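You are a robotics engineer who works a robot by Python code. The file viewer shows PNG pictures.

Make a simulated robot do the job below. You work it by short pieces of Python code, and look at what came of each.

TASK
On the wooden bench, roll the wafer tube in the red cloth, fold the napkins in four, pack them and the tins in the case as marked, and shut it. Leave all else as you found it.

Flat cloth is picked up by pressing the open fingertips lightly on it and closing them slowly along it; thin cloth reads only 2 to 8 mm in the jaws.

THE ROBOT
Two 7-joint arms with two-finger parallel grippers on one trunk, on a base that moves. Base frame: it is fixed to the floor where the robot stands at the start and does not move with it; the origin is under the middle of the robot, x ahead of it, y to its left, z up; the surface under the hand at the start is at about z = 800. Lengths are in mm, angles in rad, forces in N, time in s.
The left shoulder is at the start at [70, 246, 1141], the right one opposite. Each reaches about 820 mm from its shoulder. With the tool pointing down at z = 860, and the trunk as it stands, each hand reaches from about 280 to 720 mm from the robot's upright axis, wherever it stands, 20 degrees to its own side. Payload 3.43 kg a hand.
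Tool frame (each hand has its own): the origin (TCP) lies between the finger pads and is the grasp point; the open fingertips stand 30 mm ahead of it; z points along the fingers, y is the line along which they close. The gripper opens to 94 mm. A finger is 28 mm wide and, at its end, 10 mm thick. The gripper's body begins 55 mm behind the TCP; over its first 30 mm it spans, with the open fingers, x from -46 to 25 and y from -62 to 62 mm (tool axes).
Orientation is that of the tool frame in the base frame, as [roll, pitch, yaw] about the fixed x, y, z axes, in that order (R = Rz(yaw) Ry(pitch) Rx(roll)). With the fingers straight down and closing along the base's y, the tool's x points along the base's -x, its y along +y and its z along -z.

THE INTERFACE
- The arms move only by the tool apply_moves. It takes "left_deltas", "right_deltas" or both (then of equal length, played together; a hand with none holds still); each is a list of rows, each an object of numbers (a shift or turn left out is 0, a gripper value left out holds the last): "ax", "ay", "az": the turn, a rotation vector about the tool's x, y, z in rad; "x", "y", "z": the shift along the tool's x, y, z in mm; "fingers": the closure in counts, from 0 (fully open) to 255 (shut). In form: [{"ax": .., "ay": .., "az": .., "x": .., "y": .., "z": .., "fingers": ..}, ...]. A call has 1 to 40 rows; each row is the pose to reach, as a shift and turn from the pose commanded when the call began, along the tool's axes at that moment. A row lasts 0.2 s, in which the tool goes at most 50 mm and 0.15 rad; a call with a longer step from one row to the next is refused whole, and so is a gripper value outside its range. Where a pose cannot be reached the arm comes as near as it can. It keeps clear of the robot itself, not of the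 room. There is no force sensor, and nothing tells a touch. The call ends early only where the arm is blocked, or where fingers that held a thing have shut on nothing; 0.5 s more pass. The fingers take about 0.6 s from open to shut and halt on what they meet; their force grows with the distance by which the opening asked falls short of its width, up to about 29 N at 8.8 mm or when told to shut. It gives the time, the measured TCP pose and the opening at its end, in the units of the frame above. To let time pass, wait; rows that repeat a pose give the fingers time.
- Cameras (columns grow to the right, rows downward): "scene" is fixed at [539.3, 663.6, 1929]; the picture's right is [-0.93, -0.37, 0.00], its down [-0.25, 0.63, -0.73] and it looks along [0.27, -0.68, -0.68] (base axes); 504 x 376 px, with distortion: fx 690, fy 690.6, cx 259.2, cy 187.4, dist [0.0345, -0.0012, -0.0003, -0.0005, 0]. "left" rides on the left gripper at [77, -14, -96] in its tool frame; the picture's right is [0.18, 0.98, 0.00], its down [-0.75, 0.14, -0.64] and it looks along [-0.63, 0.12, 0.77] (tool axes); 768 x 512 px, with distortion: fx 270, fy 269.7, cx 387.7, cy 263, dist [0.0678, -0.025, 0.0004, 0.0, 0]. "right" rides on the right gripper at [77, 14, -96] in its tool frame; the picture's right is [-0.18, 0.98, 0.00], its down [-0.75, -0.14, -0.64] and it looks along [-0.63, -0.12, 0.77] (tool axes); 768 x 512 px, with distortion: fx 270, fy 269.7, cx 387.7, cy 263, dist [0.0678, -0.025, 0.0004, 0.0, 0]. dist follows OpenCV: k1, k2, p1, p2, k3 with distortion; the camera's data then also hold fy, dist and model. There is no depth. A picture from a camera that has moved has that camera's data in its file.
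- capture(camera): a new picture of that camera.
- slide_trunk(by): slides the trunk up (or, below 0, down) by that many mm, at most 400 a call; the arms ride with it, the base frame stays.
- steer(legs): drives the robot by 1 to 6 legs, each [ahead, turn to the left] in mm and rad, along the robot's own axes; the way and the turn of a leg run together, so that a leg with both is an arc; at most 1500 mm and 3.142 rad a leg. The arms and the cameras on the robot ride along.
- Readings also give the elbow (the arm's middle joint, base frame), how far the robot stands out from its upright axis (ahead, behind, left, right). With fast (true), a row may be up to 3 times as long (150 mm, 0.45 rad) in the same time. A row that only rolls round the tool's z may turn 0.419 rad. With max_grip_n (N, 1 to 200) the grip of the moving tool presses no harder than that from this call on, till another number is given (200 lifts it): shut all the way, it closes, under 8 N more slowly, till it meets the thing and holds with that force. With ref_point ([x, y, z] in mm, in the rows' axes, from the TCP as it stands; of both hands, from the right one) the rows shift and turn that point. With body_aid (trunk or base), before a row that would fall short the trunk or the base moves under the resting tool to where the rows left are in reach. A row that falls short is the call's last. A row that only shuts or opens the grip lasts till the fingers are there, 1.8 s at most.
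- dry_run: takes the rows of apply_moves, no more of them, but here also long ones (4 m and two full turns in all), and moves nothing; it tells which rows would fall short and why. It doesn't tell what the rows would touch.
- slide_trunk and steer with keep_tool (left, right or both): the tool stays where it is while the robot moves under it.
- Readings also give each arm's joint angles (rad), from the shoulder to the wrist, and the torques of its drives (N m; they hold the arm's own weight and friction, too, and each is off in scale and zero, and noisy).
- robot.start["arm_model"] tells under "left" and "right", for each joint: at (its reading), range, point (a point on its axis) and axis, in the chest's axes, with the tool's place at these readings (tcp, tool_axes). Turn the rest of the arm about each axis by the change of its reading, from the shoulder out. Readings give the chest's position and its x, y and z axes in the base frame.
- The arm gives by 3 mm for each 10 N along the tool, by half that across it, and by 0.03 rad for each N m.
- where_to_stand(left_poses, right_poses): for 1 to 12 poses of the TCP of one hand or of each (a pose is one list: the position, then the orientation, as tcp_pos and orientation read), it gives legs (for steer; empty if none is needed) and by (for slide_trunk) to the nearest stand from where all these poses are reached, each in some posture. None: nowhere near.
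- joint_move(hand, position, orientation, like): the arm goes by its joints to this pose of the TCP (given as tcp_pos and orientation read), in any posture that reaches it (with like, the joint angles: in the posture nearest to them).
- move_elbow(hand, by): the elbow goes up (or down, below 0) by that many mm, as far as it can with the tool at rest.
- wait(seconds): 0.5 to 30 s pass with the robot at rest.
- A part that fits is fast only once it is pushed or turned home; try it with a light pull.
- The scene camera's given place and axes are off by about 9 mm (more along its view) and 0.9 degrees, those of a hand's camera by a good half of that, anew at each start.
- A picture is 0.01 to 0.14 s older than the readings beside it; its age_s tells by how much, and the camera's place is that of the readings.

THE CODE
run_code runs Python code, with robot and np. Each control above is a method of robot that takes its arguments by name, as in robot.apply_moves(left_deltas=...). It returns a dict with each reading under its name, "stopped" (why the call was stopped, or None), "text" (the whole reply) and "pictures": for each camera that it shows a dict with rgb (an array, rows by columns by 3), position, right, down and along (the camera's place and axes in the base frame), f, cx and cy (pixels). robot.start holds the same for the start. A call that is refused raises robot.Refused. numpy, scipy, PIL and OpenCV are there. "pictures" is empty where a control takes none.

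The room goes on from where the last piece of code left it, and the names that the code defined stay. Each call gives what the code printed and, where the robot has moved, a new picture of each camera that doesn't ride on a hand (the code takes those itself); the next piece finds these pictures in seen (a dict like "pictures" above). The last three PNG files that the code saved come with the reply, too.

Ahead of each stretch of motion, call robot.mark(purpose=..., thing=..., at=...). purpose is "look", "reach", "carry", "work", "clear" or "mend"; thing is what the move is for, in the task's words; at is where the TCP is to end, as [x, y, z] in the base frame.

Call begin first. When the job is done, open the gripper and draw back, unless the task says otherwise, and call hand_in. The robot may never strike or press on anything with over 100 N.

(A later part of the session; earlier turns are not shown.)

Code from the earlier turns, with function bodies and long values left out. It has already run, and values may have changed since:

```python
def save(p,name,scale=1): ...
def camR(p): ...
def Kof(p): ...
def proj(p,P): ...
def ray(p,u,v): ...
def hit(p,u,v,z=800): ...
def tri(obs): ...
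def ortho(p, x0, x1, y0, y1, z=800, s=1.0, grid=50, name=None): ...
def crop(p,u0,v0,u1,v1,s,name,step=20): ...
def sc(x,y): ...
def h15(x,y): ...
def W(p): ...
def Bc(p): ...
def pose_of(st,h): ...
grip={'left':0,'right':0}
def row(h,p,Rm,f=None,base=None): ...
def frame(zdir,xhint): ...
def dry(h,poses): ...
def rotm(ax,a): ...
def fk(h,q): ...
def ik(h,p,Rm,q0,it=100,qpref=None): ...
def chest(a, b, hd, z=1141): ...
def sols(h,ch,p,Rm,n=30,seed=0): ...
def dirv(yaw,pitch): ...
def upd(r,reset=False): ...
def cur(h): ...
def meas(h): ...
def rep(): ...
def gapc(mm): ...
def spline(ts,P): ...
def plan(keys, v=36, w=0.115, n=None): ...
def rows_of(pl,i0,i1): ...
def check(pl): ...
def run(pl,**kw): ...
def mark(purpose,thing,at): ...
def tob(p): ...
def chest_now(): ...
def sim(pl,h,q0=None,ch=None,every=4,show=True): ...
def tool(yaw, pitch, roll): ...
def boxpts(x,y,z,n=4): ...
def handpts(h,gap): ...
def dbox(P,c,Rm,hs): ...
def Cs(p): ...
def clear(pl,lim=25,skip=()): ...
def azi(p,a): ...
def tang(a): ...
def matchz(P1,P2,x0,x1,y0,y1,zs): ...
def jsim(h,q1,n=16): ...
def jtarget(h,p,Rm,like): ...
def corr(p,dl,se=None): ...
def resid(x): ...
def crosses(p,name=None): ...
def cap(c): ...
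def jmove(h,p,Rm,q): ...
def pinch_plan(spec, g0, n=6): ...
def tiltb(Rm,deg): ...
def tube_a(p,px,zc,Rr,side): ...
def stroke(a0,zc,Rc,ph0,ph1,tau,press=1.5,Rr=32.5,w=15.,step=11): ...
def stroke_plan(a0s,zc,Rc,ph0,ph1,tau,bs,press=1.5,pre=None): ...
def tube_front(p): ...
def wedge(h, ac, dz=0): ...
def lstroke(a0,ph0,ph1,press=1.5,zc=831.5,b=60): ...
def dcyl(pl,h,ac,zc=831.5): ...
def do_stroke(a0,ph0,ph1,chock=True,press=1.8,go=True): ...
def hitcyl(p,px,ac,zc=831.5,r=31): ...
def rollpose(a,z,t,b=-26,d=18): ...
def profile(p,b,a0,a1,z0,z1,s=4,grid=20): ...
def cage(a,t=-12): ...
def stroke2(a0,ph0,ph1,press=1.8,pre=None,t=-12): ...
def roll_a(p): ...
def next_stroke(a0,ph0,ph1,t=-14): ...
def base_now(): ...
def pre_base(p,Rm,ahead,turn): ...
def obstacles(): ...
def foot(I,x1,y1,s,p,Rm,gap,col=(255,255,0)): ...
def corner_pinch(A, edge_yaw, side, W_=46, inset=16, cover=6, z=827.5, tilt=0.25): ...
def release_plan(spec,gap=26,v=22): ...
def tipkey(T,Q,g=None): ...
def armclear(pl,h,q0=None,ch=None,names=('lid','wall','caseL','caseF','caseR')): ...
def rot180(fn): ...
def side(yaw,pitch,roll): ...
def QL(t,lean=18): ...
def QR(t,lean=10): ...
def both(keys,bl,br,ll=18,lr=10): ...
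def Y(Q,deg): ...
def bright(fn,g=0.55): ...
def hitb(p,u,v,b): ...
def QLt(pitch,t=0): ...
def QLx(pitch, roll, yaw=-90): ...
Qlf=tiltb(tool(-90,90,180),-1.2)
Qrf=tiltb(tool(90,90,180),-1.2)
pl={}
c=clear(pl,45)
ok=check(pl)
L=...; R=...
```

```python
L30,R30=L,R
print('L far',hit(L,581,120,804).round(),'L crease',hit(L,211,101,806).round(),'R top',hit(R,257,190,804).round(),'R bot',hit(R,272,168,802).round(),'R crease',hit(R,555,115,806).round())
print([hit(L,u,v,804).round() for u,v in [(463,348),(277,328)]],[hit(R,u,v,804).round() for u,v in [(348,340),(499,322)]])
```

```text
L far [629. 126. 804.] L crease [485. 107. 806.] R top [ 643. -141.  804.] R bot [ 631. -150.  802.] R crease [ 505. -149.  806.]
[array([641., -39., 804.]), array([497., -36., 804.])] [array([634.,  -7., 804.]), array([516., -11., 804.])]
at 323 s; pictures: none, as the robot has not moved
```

```python
Qc=tool(185.6,90,0); pc=np.array([569,-13.7,828.2])
pl=plan({'left':[([560,66,868],None,80),([590,130,940],tool(-50,88,180),60),([625,165,995],tool(-25,80,180),44),([640,168,1005],tool(-15,76,180),40)],
         'right':[([582,-106,866],None,80),([575,-60,878],tool(228,90,0),62),(pc+[0,-2,26],Qc,50),(pc,Qc,50)]},v=[20,30,30,10],w=0.14)
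c=clear(pl,45); ok=check(pl); sim(pl,'left'); sim(pl,'right')
if ok and min(v[0] for k,v in c.items() if 'fing' not in k)>15:
    mark('reach','purple napkin',pc); run(pl); rep()
    L=cap('left'); R=cap('right'); L31=L; save(L,'L.png',1.5); save(R,'R.png',1.5)
```

```text
clear {('left', 'fing', 'bench'): (16.5, 0), ('right', 'fing', 'bench'): (-1.8, 16), 'hands': (50, 5)}
17 rows: every row is in reach
0 [560.  63. 848.] [ 1.23  0.88  1.56  2.24 -1.37 -1.8   0.36] [ 463.  384. 1074.] 0.0 0.0
4 [571.  95. 908.] [ 1.38  1.01  1.61  2.3  -1.15 -1.85  0.64] [ 443.  409. 1110.] 0.0 0.0
8 [596. 138. 951.] [ 1.49  1.15  1.65  2.27 -1.02 -1.87  0.91] [ 412.  431. 1133.] 0.0 0.0
12 [619. 162. 989.] [ 1.56  1.23  1.69  2.24 -0.99 -1.85  1.09] [ 392.  442. 1145.] 0.0 0.0
16 [ 640.  168. 1005.] [ 1.59  1.24  1.7   2.23 -1.07 -1.81  1.3 ] [ 390.  442. 1149.] 0.0 0.0
0 [ 582. -107.  849.] [ 2.05  0.23  0.82  2.02 -1.09 -0.98  0.22] [ 534. -359. 1257.] 0.0 0.0
4 [579. -87. 875.] [ 2.14  0.16  0.84  2.   -0.93 -0.97  0.53] [ 524. -338. 1282.] 0.0 0.0
8 [574. -52. 877.] [ 2.2  -0.    0.83  1.92 -0.78 -0.9   0.96] [ 516. -291. 1296.] 0.0 0.0
12 [569. -19. 860.] [ 2.22 -0.19  0.78  1.82 -0.64 -0.8   1.37] [ 505. -238. 1296.] 0.0 0.0
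16 [569. -14. 828.] [ 2.17 -0.28  0.72  1.77 -0.65 -0.72  1.47] [ 507. -216. 1279.] 0.0 0.0
left p [ 639.4  168.3 1005. ] cmd [ 640.  168. 1005.] z [ 0.23 -0.06 -0.97] x [-0.94  0.25 -0.24] gap 39.3 q [ 1.61  1.24  1.68  2.23 -1.07 -1.81  1.29] elb [ 391.  442. 1150.]
right p [570.  -12.3 831.4] cmd [569.  -13.7 828.2] z [ 0. -0. -1.] x [-1.  -0.1 -0. ] gap 49.9 q [ 2.15 -0.24  0.75  1.77 -0.69 -0.76  1.51] elb [ 513. -224. 1275.]
t 327.6 base [196. -68.] 0.1 chest [ 199.  -68. 1142.] stopped None
at 328 s; pictures: scene, L.png, R.png
```

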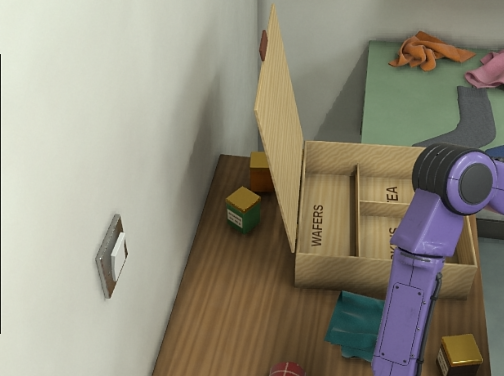

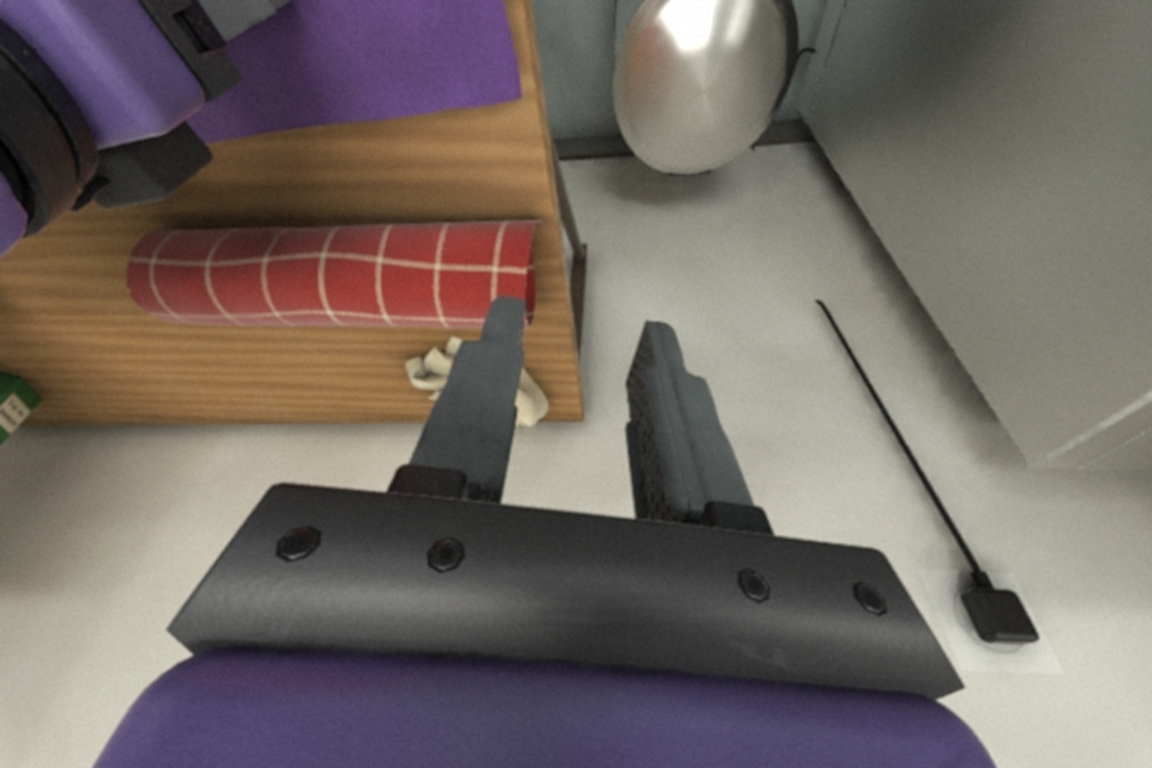

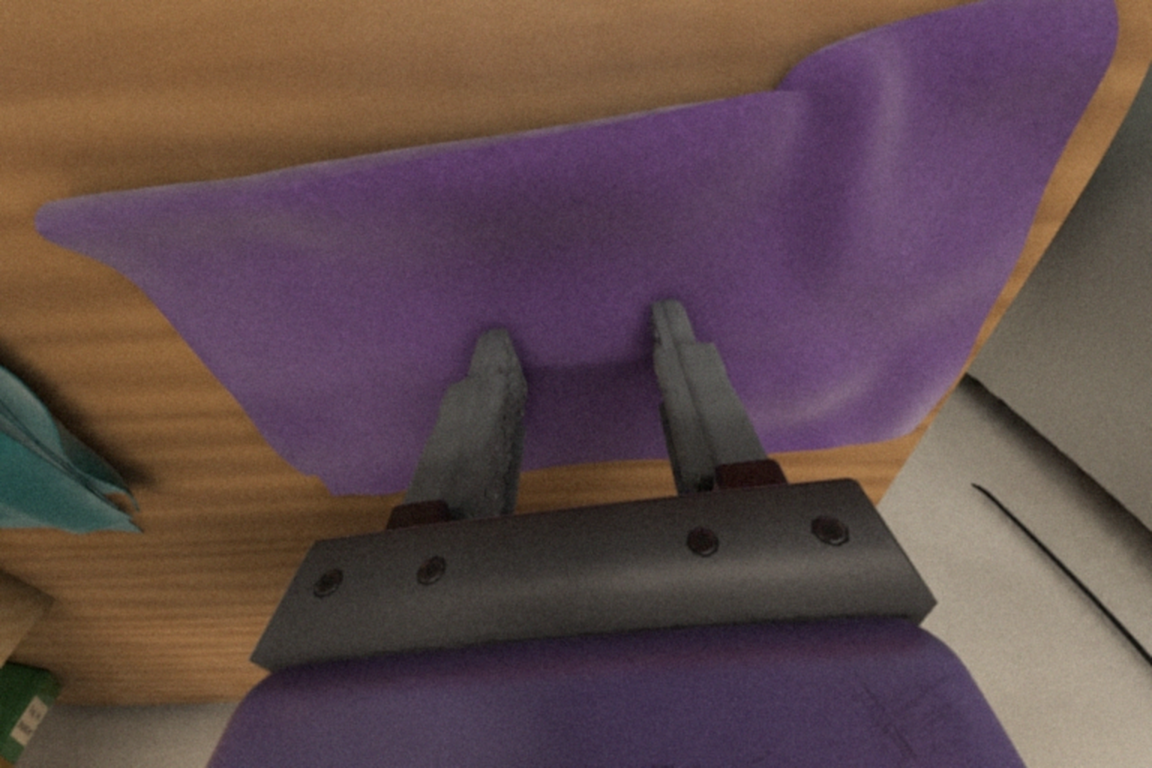

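```python
mark('work','purple napkin',[569,-14,905])
run(pinch_plan({'right':np.zeros(3)},50,n=6),max_grip_n=25); rep()
R=cap('right'); save(R,'R0.png',1.0)
pl=plan({'right':[([569,-14,905],None,None)]},v=18); run(pl); rep()
R=cap('right'); save(R,'R.png',1.5); ortho(R,460,690,-170,140,803,3,20,'o.png')
```

```text
left p [ 639.8  168.3 1005. ] cmd [ 640.  168. 1005.] z [ 0.23 -0.06 -0.97] x [-0.94  0.25 -0.24] gap 39.3 q [ 1.61  1.24  1.68  2.23 -1.07 -1.81  1.29] elb [ 391.  442. 1150.]
right p [569.8 -12.7 831.4] cmd [569.  -13.7 828.2] z [ 0.  0. -1.] x [-1.   -0.09 -0.  ] gap 10.4 q [ 2.15 -0.25  0.75  1.78 -0.7  -0.75  1.51] elb [ 512. -224. 1276.]
t 331.0 base [196. -68.] 0.1 chest [ 199.  -68. 1142.] stopped None
left p [ 640.6  168.7 1004.5] cmd [ 640.  168. 1005.] z [ 0.23 -0.06 -0.97] x [-0.94  0.25 -0.24] gap 39.3 q [ 1.61  1.24  1.68  2.23 -1.07 -1.8   1.29] elb [ 391.  442. 1151.]
right p [569.6 -13.  904.8] cmd [569. -14. 905.] z [-0.  0. -1.] x [-1.  -0.1 -0. ] gap 10.1 q [ 2.29 -0.12  0.86  1.84 -0.57 -0.92  1.51] elb [ 497. -255. 1316.]
t 332.5 base [196. -68.] 0.1 chest [ 200.  -68. 1143.] stopped None
at 333 s; pictures: scene, R0.png, R.png, o.png
```

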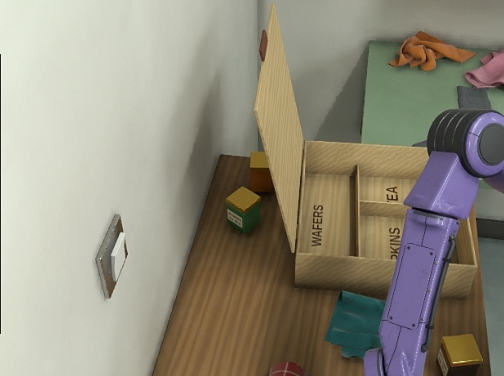

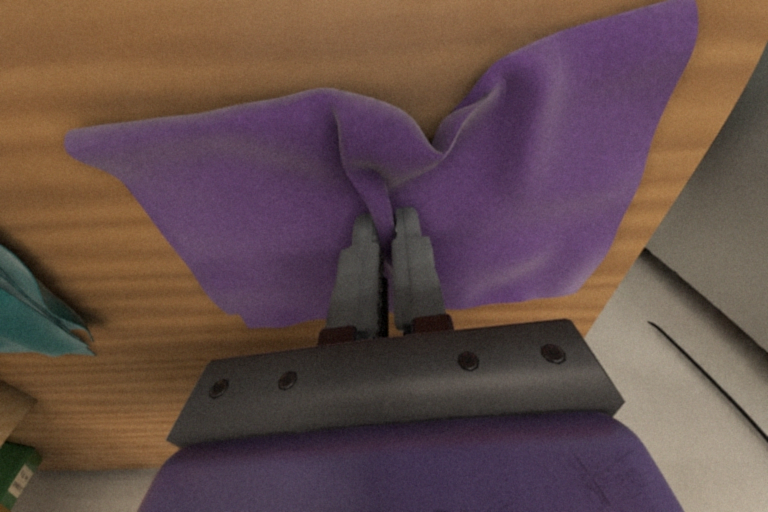

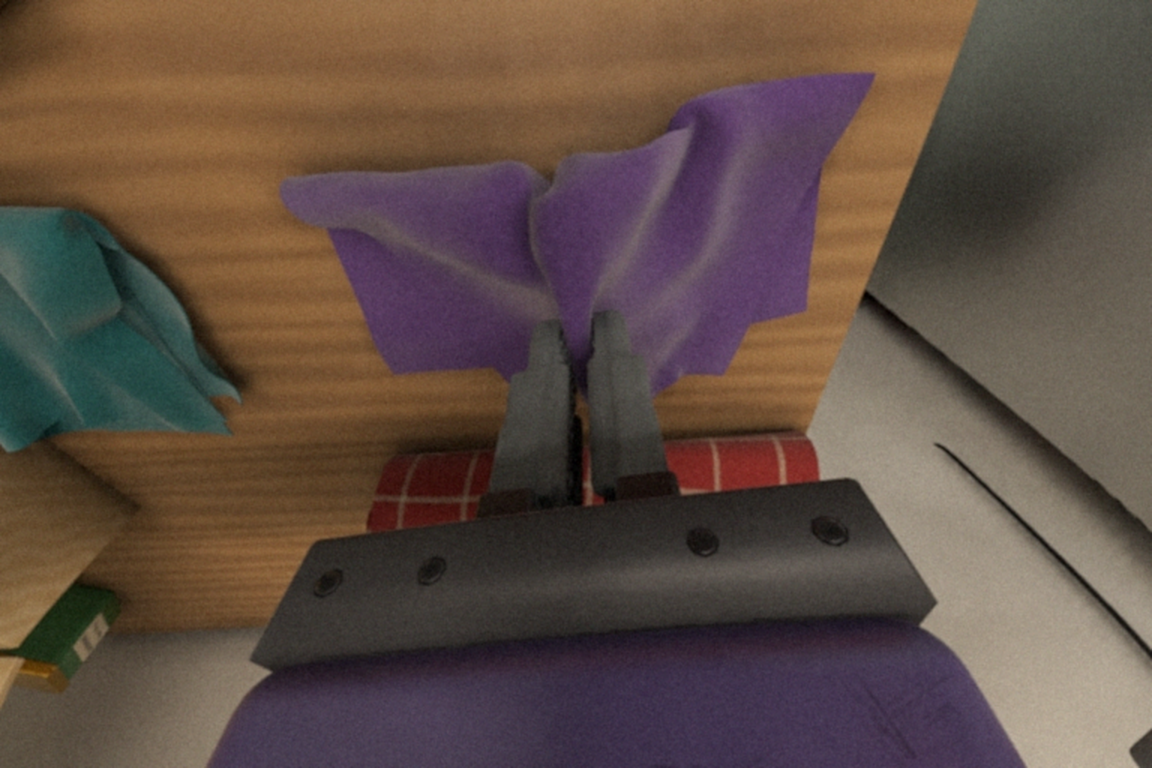

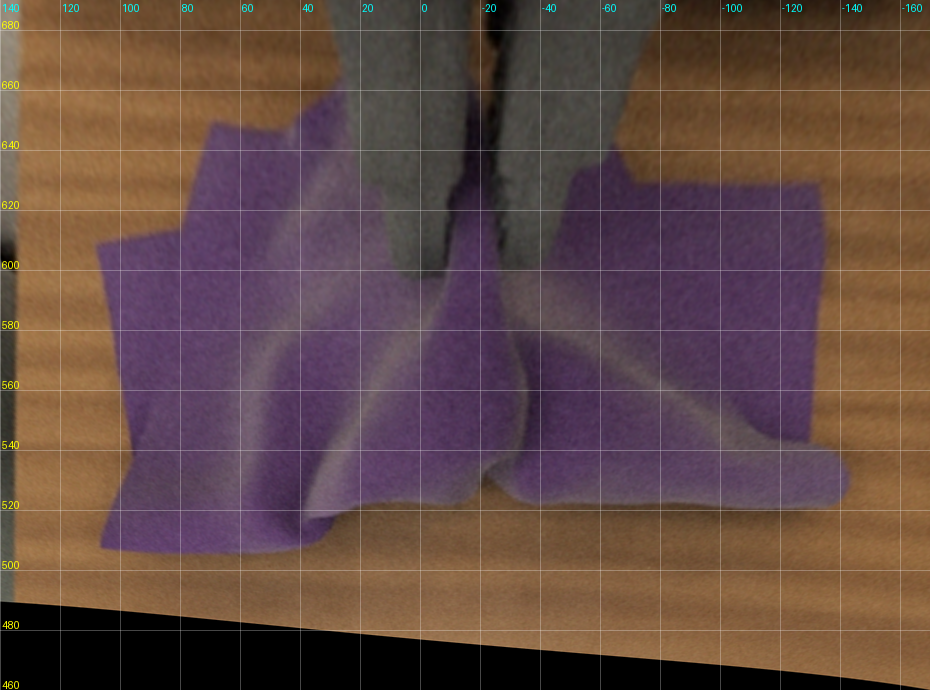

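```python
p,Q=cur('right'); f=grip['right']
o=[(np.array([569,-14,z]),Q,f) for z in (888,870,853,839,831)]+[(np.array([569,-14,829.8]),Q,gapc(g)) for g in (18,30,42,54,66,78)]
mark('mend','purple napkin',[569,-14,830]); run({'right':o}); rep()
pl=plan({'right':[([570,-22,862],None,70),([572,-110,885],tool(182,90,0),46)]},v=24); clear(pl); run(pl); rep()
R=cap('right'); R32=R; save(R,'R.png',1.5); ortho(R,460,690,-190,140,804,3,20,'o.png')
```

```text
left p [ 640.   169.1 1004.6] cmd [ 640.  168. 1005.] z [ 0.23 -0.06 -0.97] x [-0.94  0.25 -0.24] gap 39.3 q [ 1.61  1.24  1.68  2.23 -1.06 -1.81  1.29] elb [ 391.  442. 1150.]
right p [569.4 -12.2 831.8] cmd [569.  -14.  829.8] z [ 0.01 -0.   -1.  ] x [-1.   -0.1  -0.01] gap 77.5 q [ 2.16 -0.25  0.75  1.78 -0.69 -0.76  1.52] elb [ 511. -223. 1277.]
t 335.2 base [196. -68.] 0.1 chest [ 199.  -68. 1141.] stopped None
clear {('right', 'fing', 'bench'): (15.3, 0)}
left p [ 640.5  168.4 1004.5] cmd [ 640.  168. 1005.] z [ 0.23 -0.06 -0.97] x [-0.94  0.25 -0.24] gap 39.3 q [ 1.61  1.24  1.68  2.23 -1.07 -1.81  1.29] elb [ 390.  443. 1150.]
right p [ 572.7 -108.7  885. ] cmd [ 572. -110.  885.] z [ 0.  0. -1.] x [-1.   -0.04 -0.  ] gap 45.5 q [ 2.37  0.04  0.68  2.07 -0.71 -0.74  1.44] elb [ 490. -308. 1333.]
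t 336.9 base [196. -68.] 0.1 chest [ 200.  -68. 1142.] stopped None
at 337 s; pictures: scene, R.png, o.png
```

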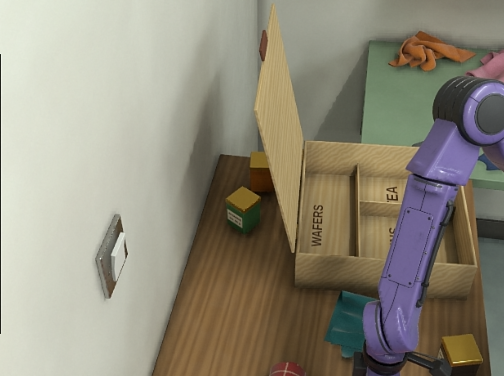

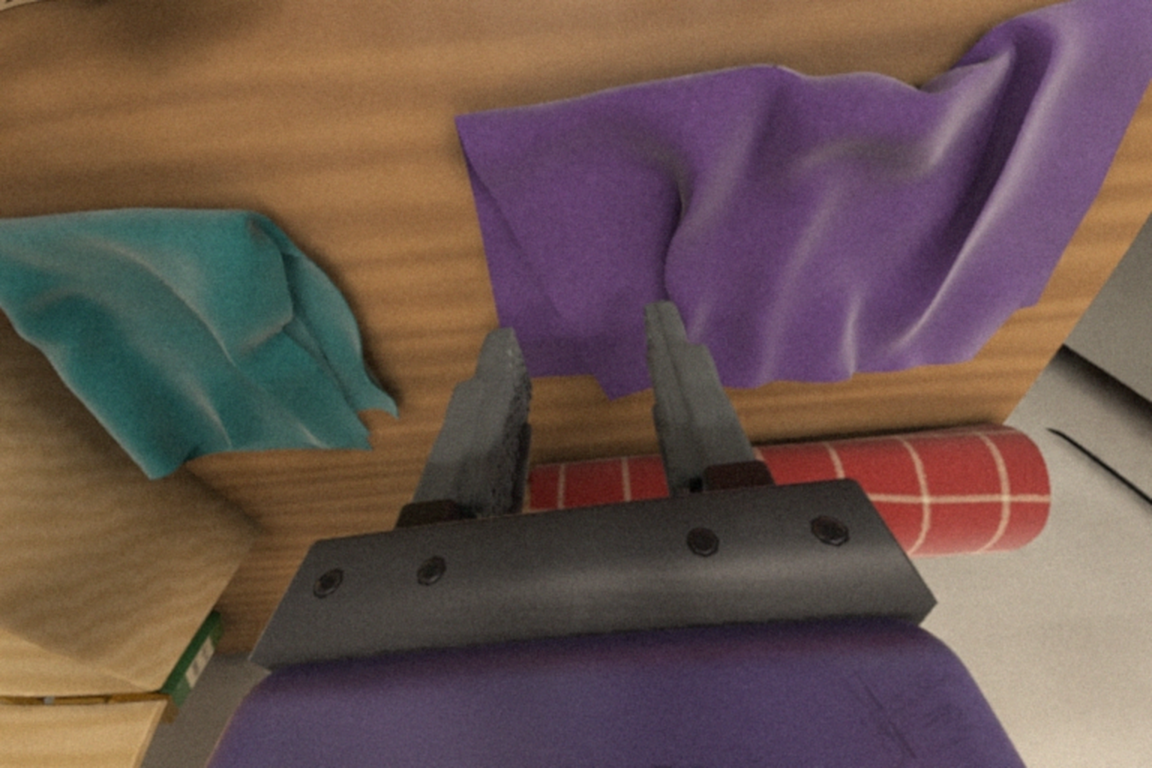

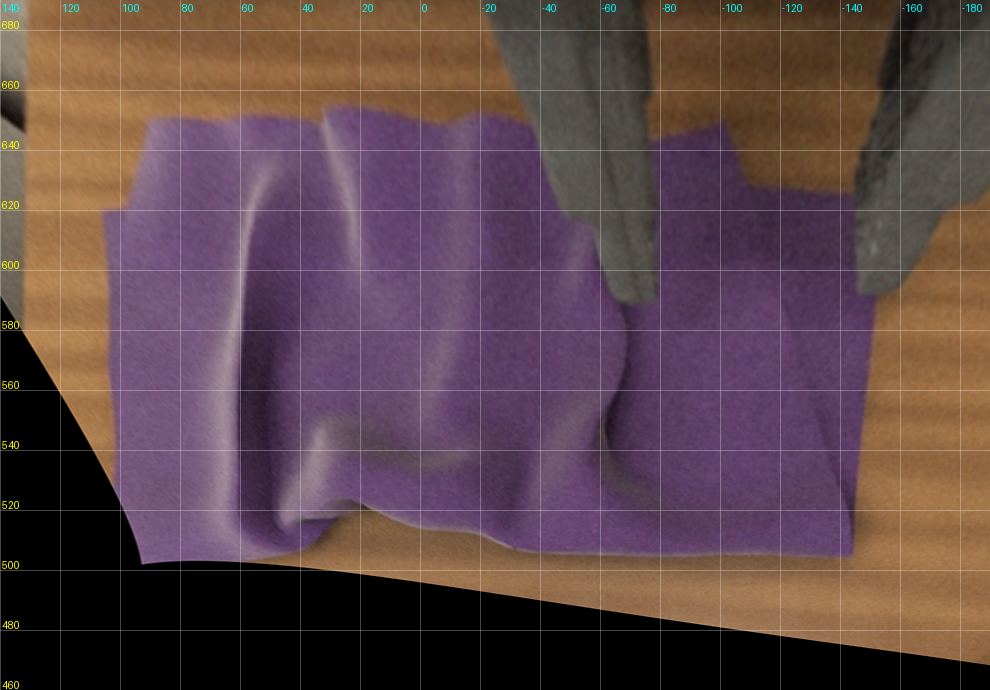

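```python
Qc=tool(178,90,0); u=Qc[:,1]*np.sign(Qc[1,1])   # closing axis, pointing left
pc=np.array([586,-112.5,828.0])
I=ortho(R,520,680,-190,-30,804,5,10); foot(I,680,-30,5,pc,Qc,65); I.save('o.png')
pl=plan({'right':[(pc+[0,0,18],Qc,65),(pc,Qc,65)]},v=[22,9])
c=clear(pl); ok=check(pl)
if ok:
    mark('reach','purple napkin',pc); run(pl)
    o=[(pc-u*(65-g)/2,Qc,gapc(g)) for g in (57,49,41)]; run({'right':o}); rep()
    R=cap('right'); crop(R,240,100,560,330,3.4,'c1.png',20)
```

```text
clear {('right', 'fing', 'bench'): (-2.0, 3)}
4 rows: every row is in reach
left p [ 639.7  169.4 1004.6] cmd [ 640.  168. 1005.] z [ 0.23 -0.06 -0.97] x [-0.94  0.25 -0.24] gap 39.3 q [ 1.61  1.24  1.68  2.23 -1.07 -1.8   1.29] elb [ 390.  443. 1151.]
right p [ 586.3 -121.6  831.5] cmd [ 585.6 -124.5  828. ] z [ 0.    0.01 -1.  ] x [-1.    0.04 -0.  ] gap 39.6 q [ 2.24 -0.02  0.56  2.   -0.8  -0.59  1.47] elb [ 513. -291. 1303.]
t 339.2 base [196. -68.] 0.1 chest [ 199.  -67. 1142.] stopped None
at 339 s; pictures: scene, o.png, c1.png
```

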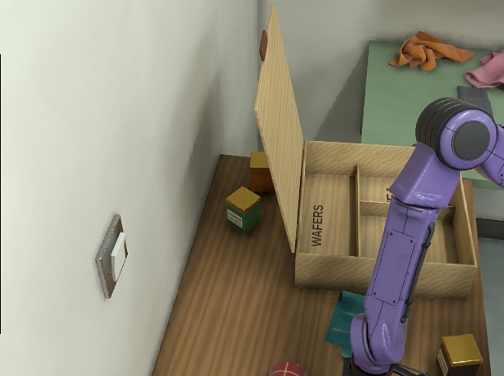

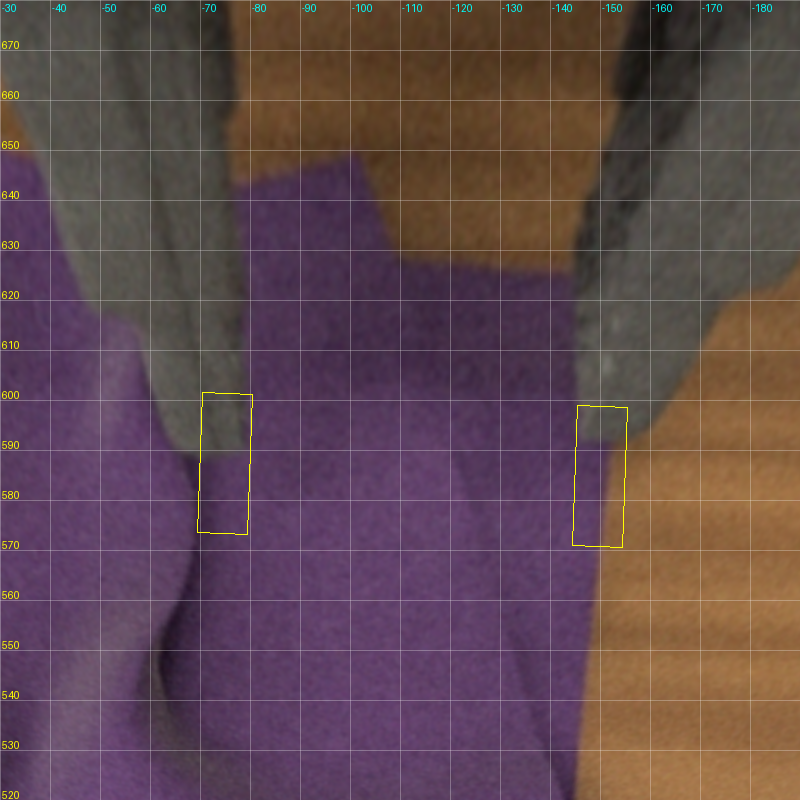

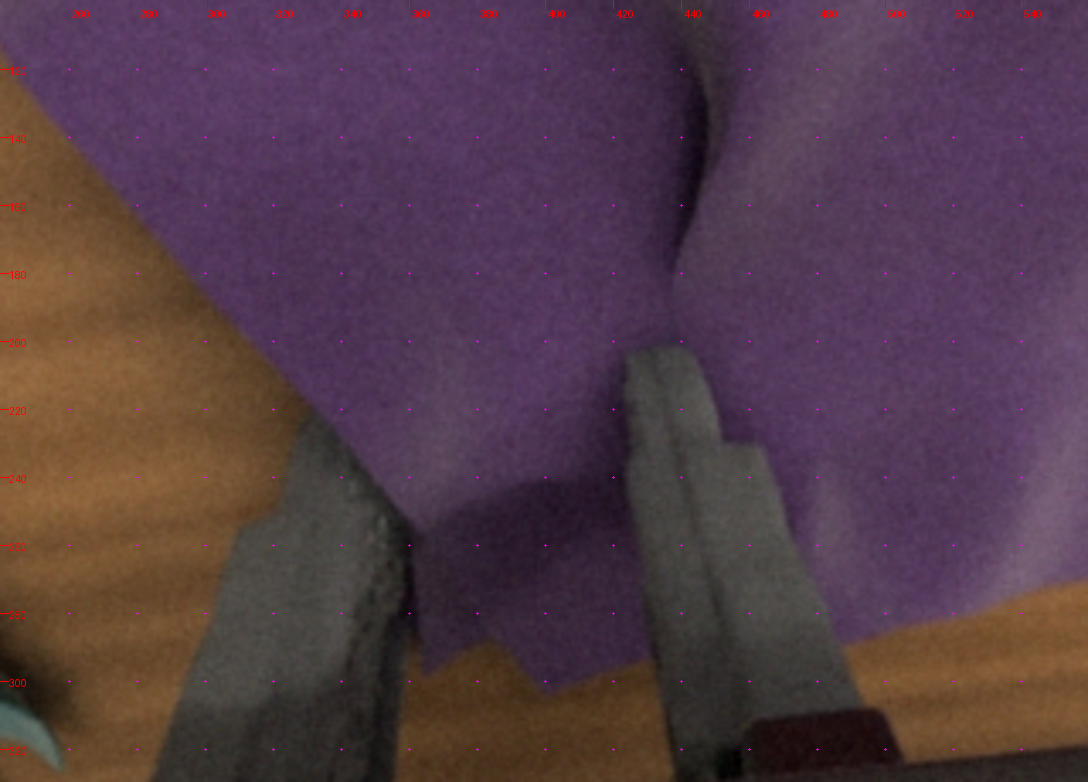

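```python
run(pinch_plan({'right':u*21},41,n=5),max_grip_n=25); rep()
p,Q=cur('right')
mark('work','purple napkin',p+[0,14,65])
run(plan({'right':[(p+[0,14,65],None,None)]},v=17)); rep()
R=cap('right'); L=cap('left'); save(R,'R.png',1.5); save(L,'L.png',1.0)
```

```text
left p [ 639.6  168.3 1005. ] cmd [ 640.  168. 1005.] z [ 0.23 -0.06 -0.97] x [-0.94  0.25 -0.24] gap 39.3 q [ 1.61  1.24  1.68  2.23 -1.07 -1.81  1.29] elb [ 391.  442. 1150.]
right p [ 587.1 -103.3  831.7] cmd [ 586.3 -103.5  828. ] z [ 0. -0. -1.] x [-1.    0.04 -0.  ] gap 2.3 q [ 2.22 -0.06  0.61  1.96 -0.78 -0.64  1.51] elb [ 514. -280. 1297.]
t 341.2 base [196. -68.] 0.1 chest [ 199.  -68. 1142.] stopped None
left p [ 640.5  168.8 1004.7] cmd [ 640.  168. 1005.] z [ 0.23 -0.06 -0.97] x [-0.94  0.25 -0.24] gap 39.3 q [ 1.61  1.24  1.68  2.23 -1.06 -1.81  1.29] elb [ 391.  442. 1150.]
right p [586.9 -88.4 893.2] cmd [586.3 -89.5 893. ] z [-0. -0. -1.] x [-1.    0.04  0.  ] gap 2.3 q [ 2.34  0.02  0.72  1.98 -0.64 -0.81  1.5 ] elb [ 494. -300. 1327.]
t 342.6 base [196. -68.] 0.1 chest [ 200.  -68. 1141.] stopped None
at 343 s; pictures: scene, R.png, L.png
```

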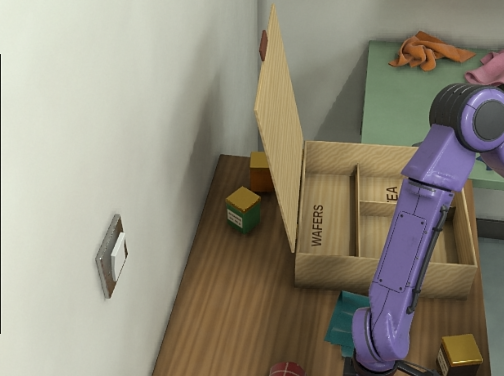

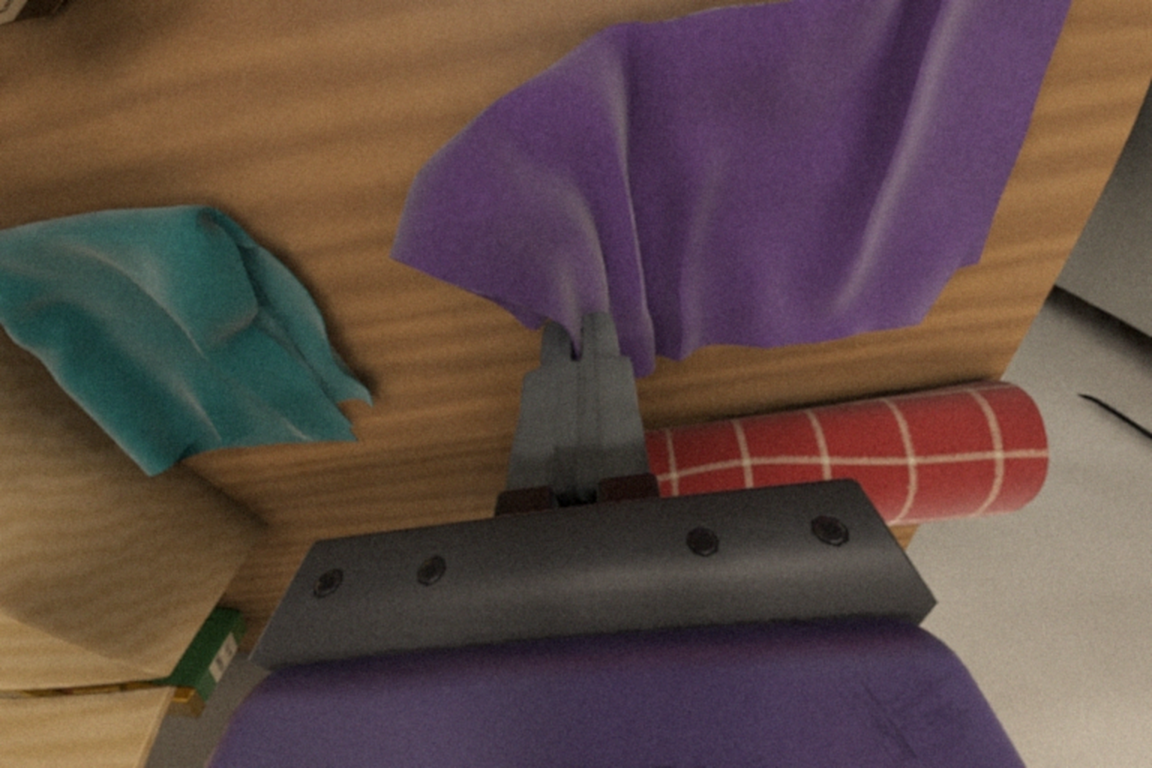

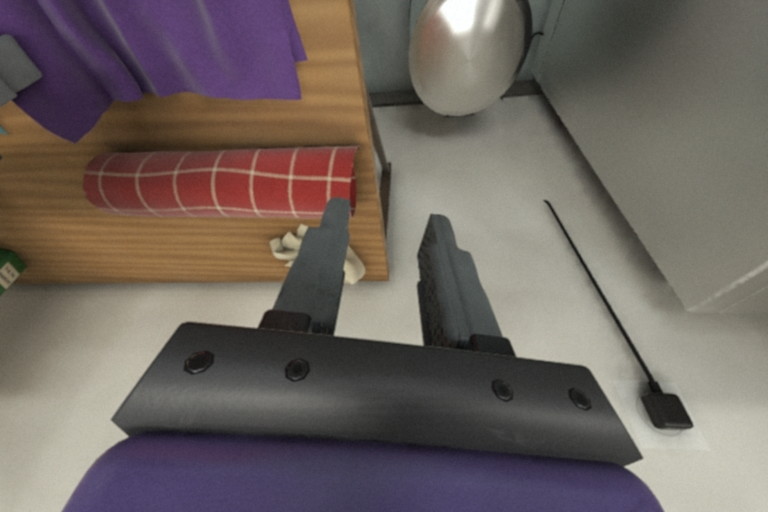

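```python
pl=plan({'right':[tipkey([587,-40,985],tool(178,90,0)),tipkey([600,-70,1100],tiltb(tool(168,90,0),-8)),tipkey([665,-245,1108],tiltb(tool(125,90,0),-12)),tipkey([790,-288,1095],tiltb(tool(92,90,0),-14)),tipkey([842,-290,1070],tiltb(tool(90,90,0),-14))]},v=[28,28,28,26,16],w=0.12)
c=clear(pl,45); ok=check(pl); armclear(pl,'right'); sim(pl,'right')
if ok and min(v[0] for k,v in c.items() if 'fing' not in k)>15:
    mark('carry','purple napkin',pl['right'][-1][0]); run(pl); rep()
    R=cap('right'); S=cap('scene'); R33,S33=R,S; save(R,'R.png',1.5); crop(S,160,150,380,376,4.5,'c3.png',10)
```

```text
clear {('right', 'body', 'lid'): (29.1, 26)}
27 rows: every row is in reach
arm right {'lid': (46, 26)} q end [ 2.47  0.25  0.39  1.27 -0.17 -1.26  2.25]
0 [586. -82. 908.] [ 2.36  0.03  0.75  1.98 -0.6  -0.86  1.51] [ 490. -302. 1332.] 0.0 0.0
4 [ 587.  -40. 1015.] [ 2.5   0.06  0.93  1.85 -0.32 -1.19  1.54] [ 459. -307. 1363.] 0.0 0.0
8 [ 593.  -61. 1120.] [ 2.72  0.17  0.95  1.84 -0.18 -1.38  1.67] [ 404. -338. 1399.] 0.0 0.0
12 [ 614. -140. 1135.] [ 2.87  0.32  0.77  1.96 -0.2  -1.33  1.84] [ 366. -384. 1407.] 0.0 0.0
16 [ 659. -245. 1137.] [ 2.95  0.45  0.5   1.96 -0.29 -1.3   2.01] [ 348. -428. 1398.] 0.1 0.0
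20 [ 742. -281. 1131.] [ 2.77  0.36  0.4   1.67 -0.25 -1.25  2.17] [ 395. -406. 1388.] 0.0 0.0
24 [ 815. -289. 1111.] [ 2.54  0.27  0.38  1.37 -0.18 -1.26  2.25] [ 452. -380. 1359.] 0.0 0.0
26 [ 835. -290. 1099.] [ 2.47  0.25  0.39  1.27 -0.17 -1.26  2.25] [ 469. -374. 1345.] 0.0 0.0
left p [ 640.6  168.6 1004.5] cmd [ 640.  168. 1005.] z [ 0.23 -0.06 -0.97] x [-0.94  0.25 -0.24] gap 39.3 q [ 1.61  1.24  1.68  2.23 -1.07 -1.81  1.29] elb [ 390.  443. 1151.]
right p [ 836. -289. 1099.] cmd [ 834.7 -290.  1099.1] z [ 0.24 -0.   -0.97] x [-0.  1. -0.] gap 2.3 q [ 2.37  0.39  0.63  1.26 -0.41 -1.38  2.42] elb [ 480. -407. 1323.]
t 348.7 base [196. -68.] 0.1 chest [ 200.  -68. 1142.] stopped None
at 349 s; pictures: scene, R.png, c3.png
```

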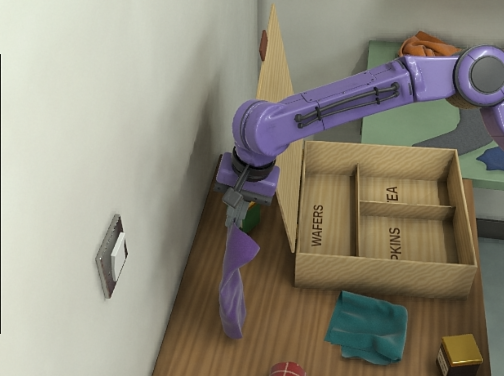

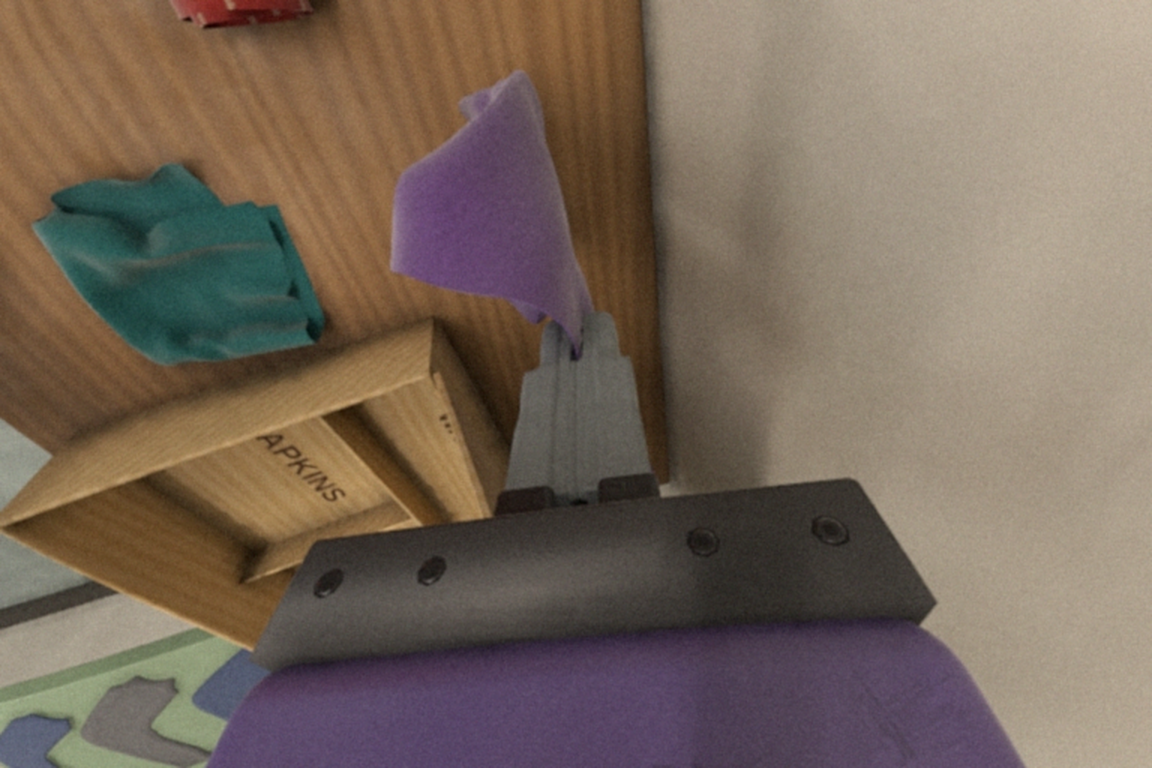

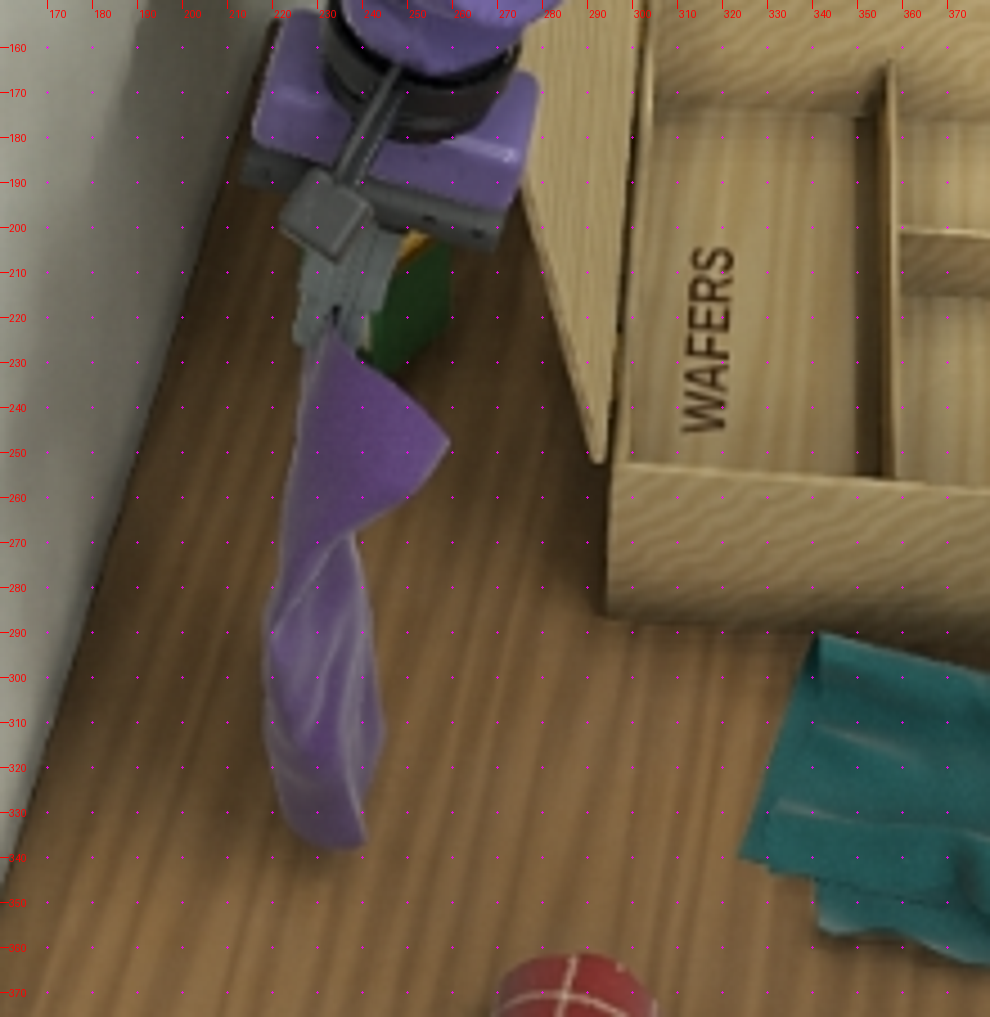

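```python
print(tri([(R33,345,48),(S33,232,338)]),tri([(R33,307,68),(S33,245,312)]),tri([(R33,262,180),(S33,259,248)]))
def QP(t): return tiltb(tool(90,90,0),t)
pl=plan({'right':[tipkey([838,-291,1040],QP(-12)),tipkey([805,-292,1012],QP(-9)),tipkey([760,-293,975],QP(-4)),tipkey([715,-293,940],QP(2)),tipkey([680,-293,912],QP(6))]},v=[16,18,22,22,18])
c=clear(pl,45); ok=check(pl); armclear(pl,'right')
```

```text
(array([ 853.22, -215.52,  839.61]), [17.2, 17.2]) (array([ 819.4 , -221.08,  913.81]), [8.1, 8.1]) (array([ 790.16, -249.96, 1058.87]), [0.3, 0.3])
clear {('right', 'body', 'lid'): (27.9, 2)}
14 rows: every row is in reach
arm right {'lid': (38, 2)} q end [ 2.38  0.53  0.47  1.81 -0.5  -1.22  2.53]
at 351 s; pictures: scene
```

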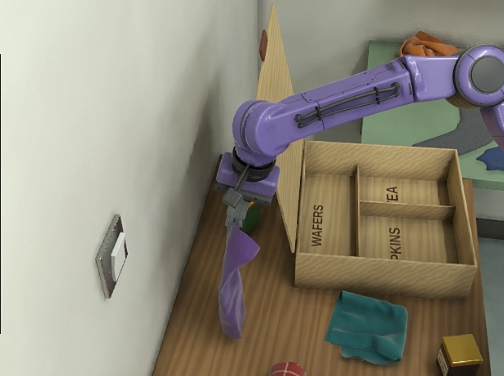

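```python
pl=plan({'right':[tipkey([846,-291,1042],QP(-12)),tipkey([815,-292,1012],QP(-9)),tipkey([770,-293,975],QP(-4)),tipkey([725,-293,938],QP(2)),tipkey([688,-293,904],QP(6))]},v=[16,18,22,22,18])
c=clear(pl,45); ok=check(pl)
if ok:
    mark('work','purple napkin',pl['right'][-1][0]); run(pl); rep()
    R=cap('right'); S=cap('scene'); R34,S34=R,S; save(R,'R.png',1.5); ortho(S,640,900,-400,-150,804,3.6,20,'o2.png'); ortho(R,640,900,-400,-150,804,3.6,20,'o.png')
```

```text
clear {('right', 'body', 'lid'): (27.7, 3)}
14 rows: every row is in reach
left p [ 640.4  168.6 1004.6] cmd [ 640.  168. 1005.] z [ 0.23 -0.06 -0.97] x [-0.94  0.25 -0.24] gap 39.3 q [ 1.61  1.24  1.68  2.23 -1.07 -1.81  1.29] elb [ 391.  442. 1150.]
right p [ 692.  -292.3  933.4] cmd [ 691.1 -293.   933.8] z [-0.11 -0.   -0.99] x [ 0.  1. -0.] gap 2.3 q [ 2.34  0.52  0.49  1.77 -0.5  -1.22  2.53] elb [ 475. -446. 1302.]
t 354.0 base [196. -68.] 0.1 chest [ 200.  -68. 1142.] stopped None
at 354 s; pictures: scene, R.png, o2.png, o.png
```

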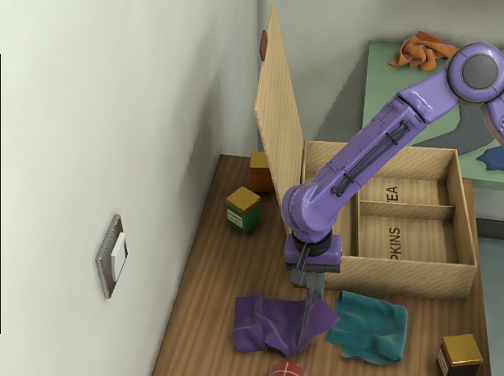

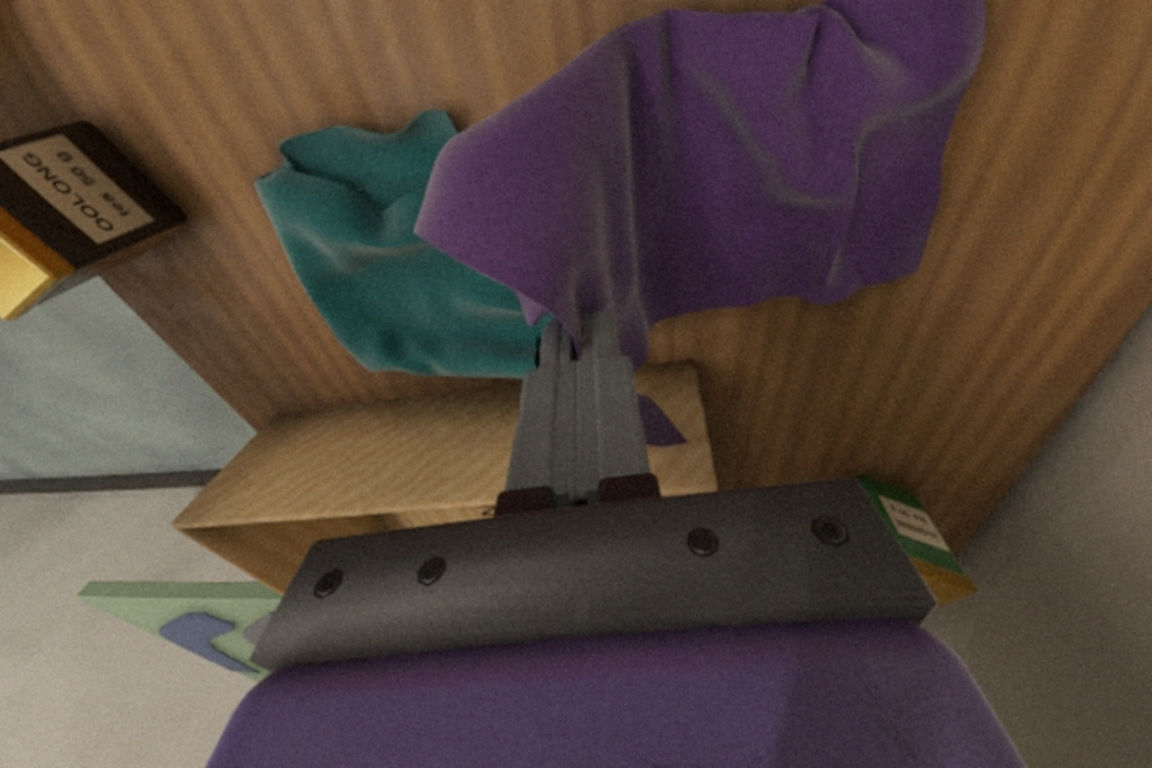

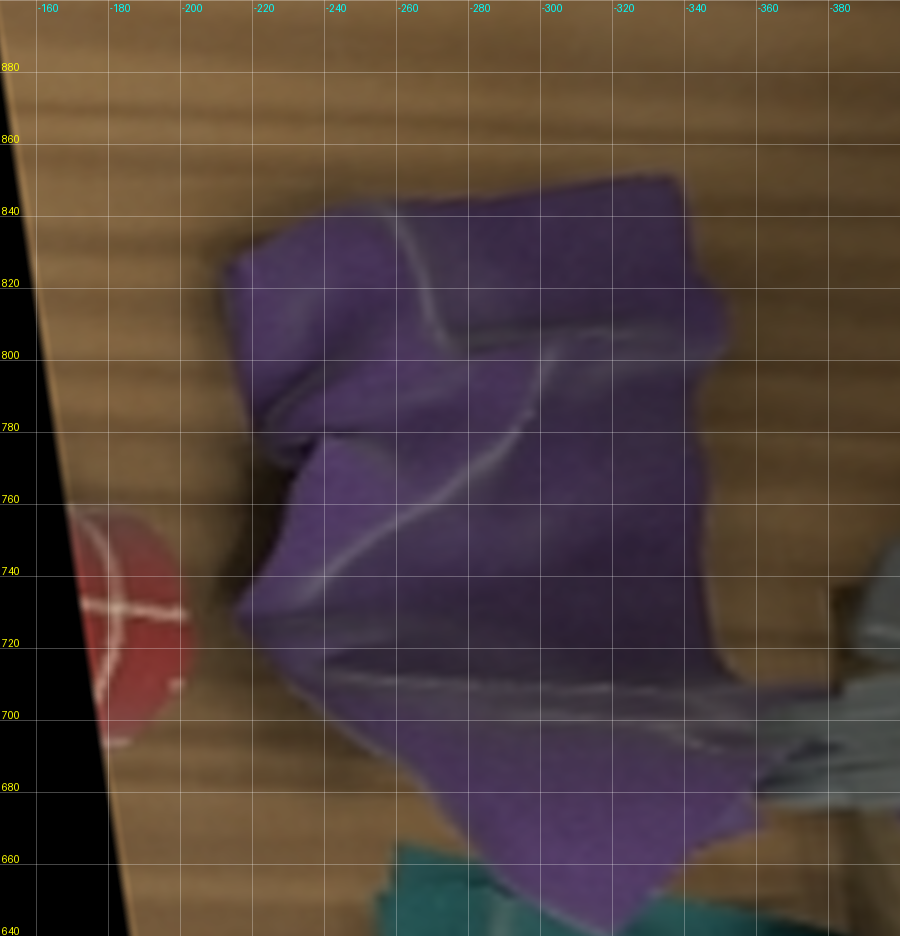

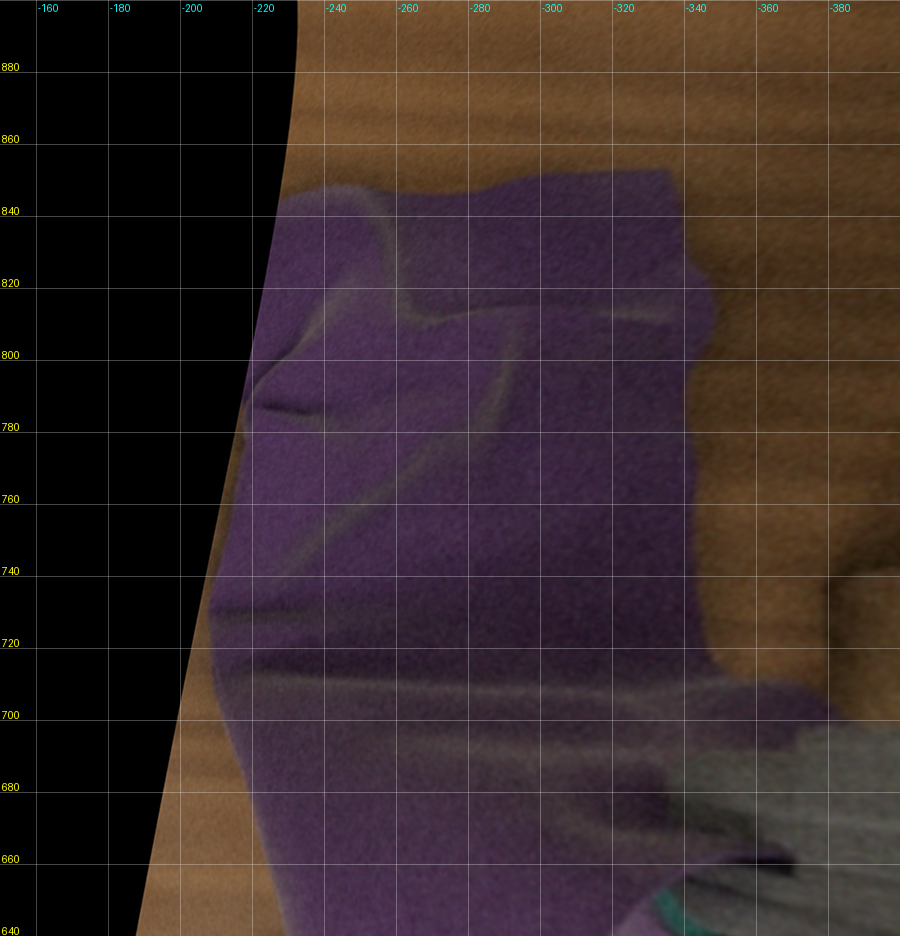

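```python
pl=plan({'right':[tipkey([738,-293,908],QP(8)),tipkey([780,-292,876],QP(10)),tipkey([808,-291,824],QP(10))]},v=[18,18,15])
c=clear(pl,45); ok=check(pl); armclear(pl,'right')
if ok:
    mark('work','purple napkin',pl['right'][-1][0]); run(pl); rep()
    R=cap('right'); S=cap('scene'); R35,S35=R,S; save(R,'R.png',1.5); ortho(S,660,900,-400,-150,810,3.6,20,'o2.png')
```

```text
clear {('right', 'body', 'lid'): (28.2, 3), ('right', 'fing', 'bench'): (22.3, 9)}
10 rows: every row is in reach
arm right {'lid': (9, 9), 'wall': (77, 9)} q end [ 1.8   0.26  0.62  0.93 -0.28 -1.47  2.31]
left p [ 640.6  168.8 1004.4] cmd [ 640.  168. 1005.] z [ 0.23 -0.06 -0.97] x [-0.94  0.25 -0.24] gap 39.3 q [ 1.61  1.24  1.68  2.23 -1.07 -1.81  1.29] elb [ 391.  442. 1150.]
right p [ 813.8 -289.9  853.8] cmd [ 813.2 -291.   853.5] z [-0.17 -0.   -0.99] x [ 0.  1. -0.] gap 2.3 q [ 1.8   0.26  0.61  0.93 -0.29 -1.46  2.31] elb [ 553. -371. 1183.]
t 356.6 base [196. -68.] 0.1 chest [ 200.  -68. 1142.] stopped None
at 357 s; pictures: scene, R.png, o2.png
```

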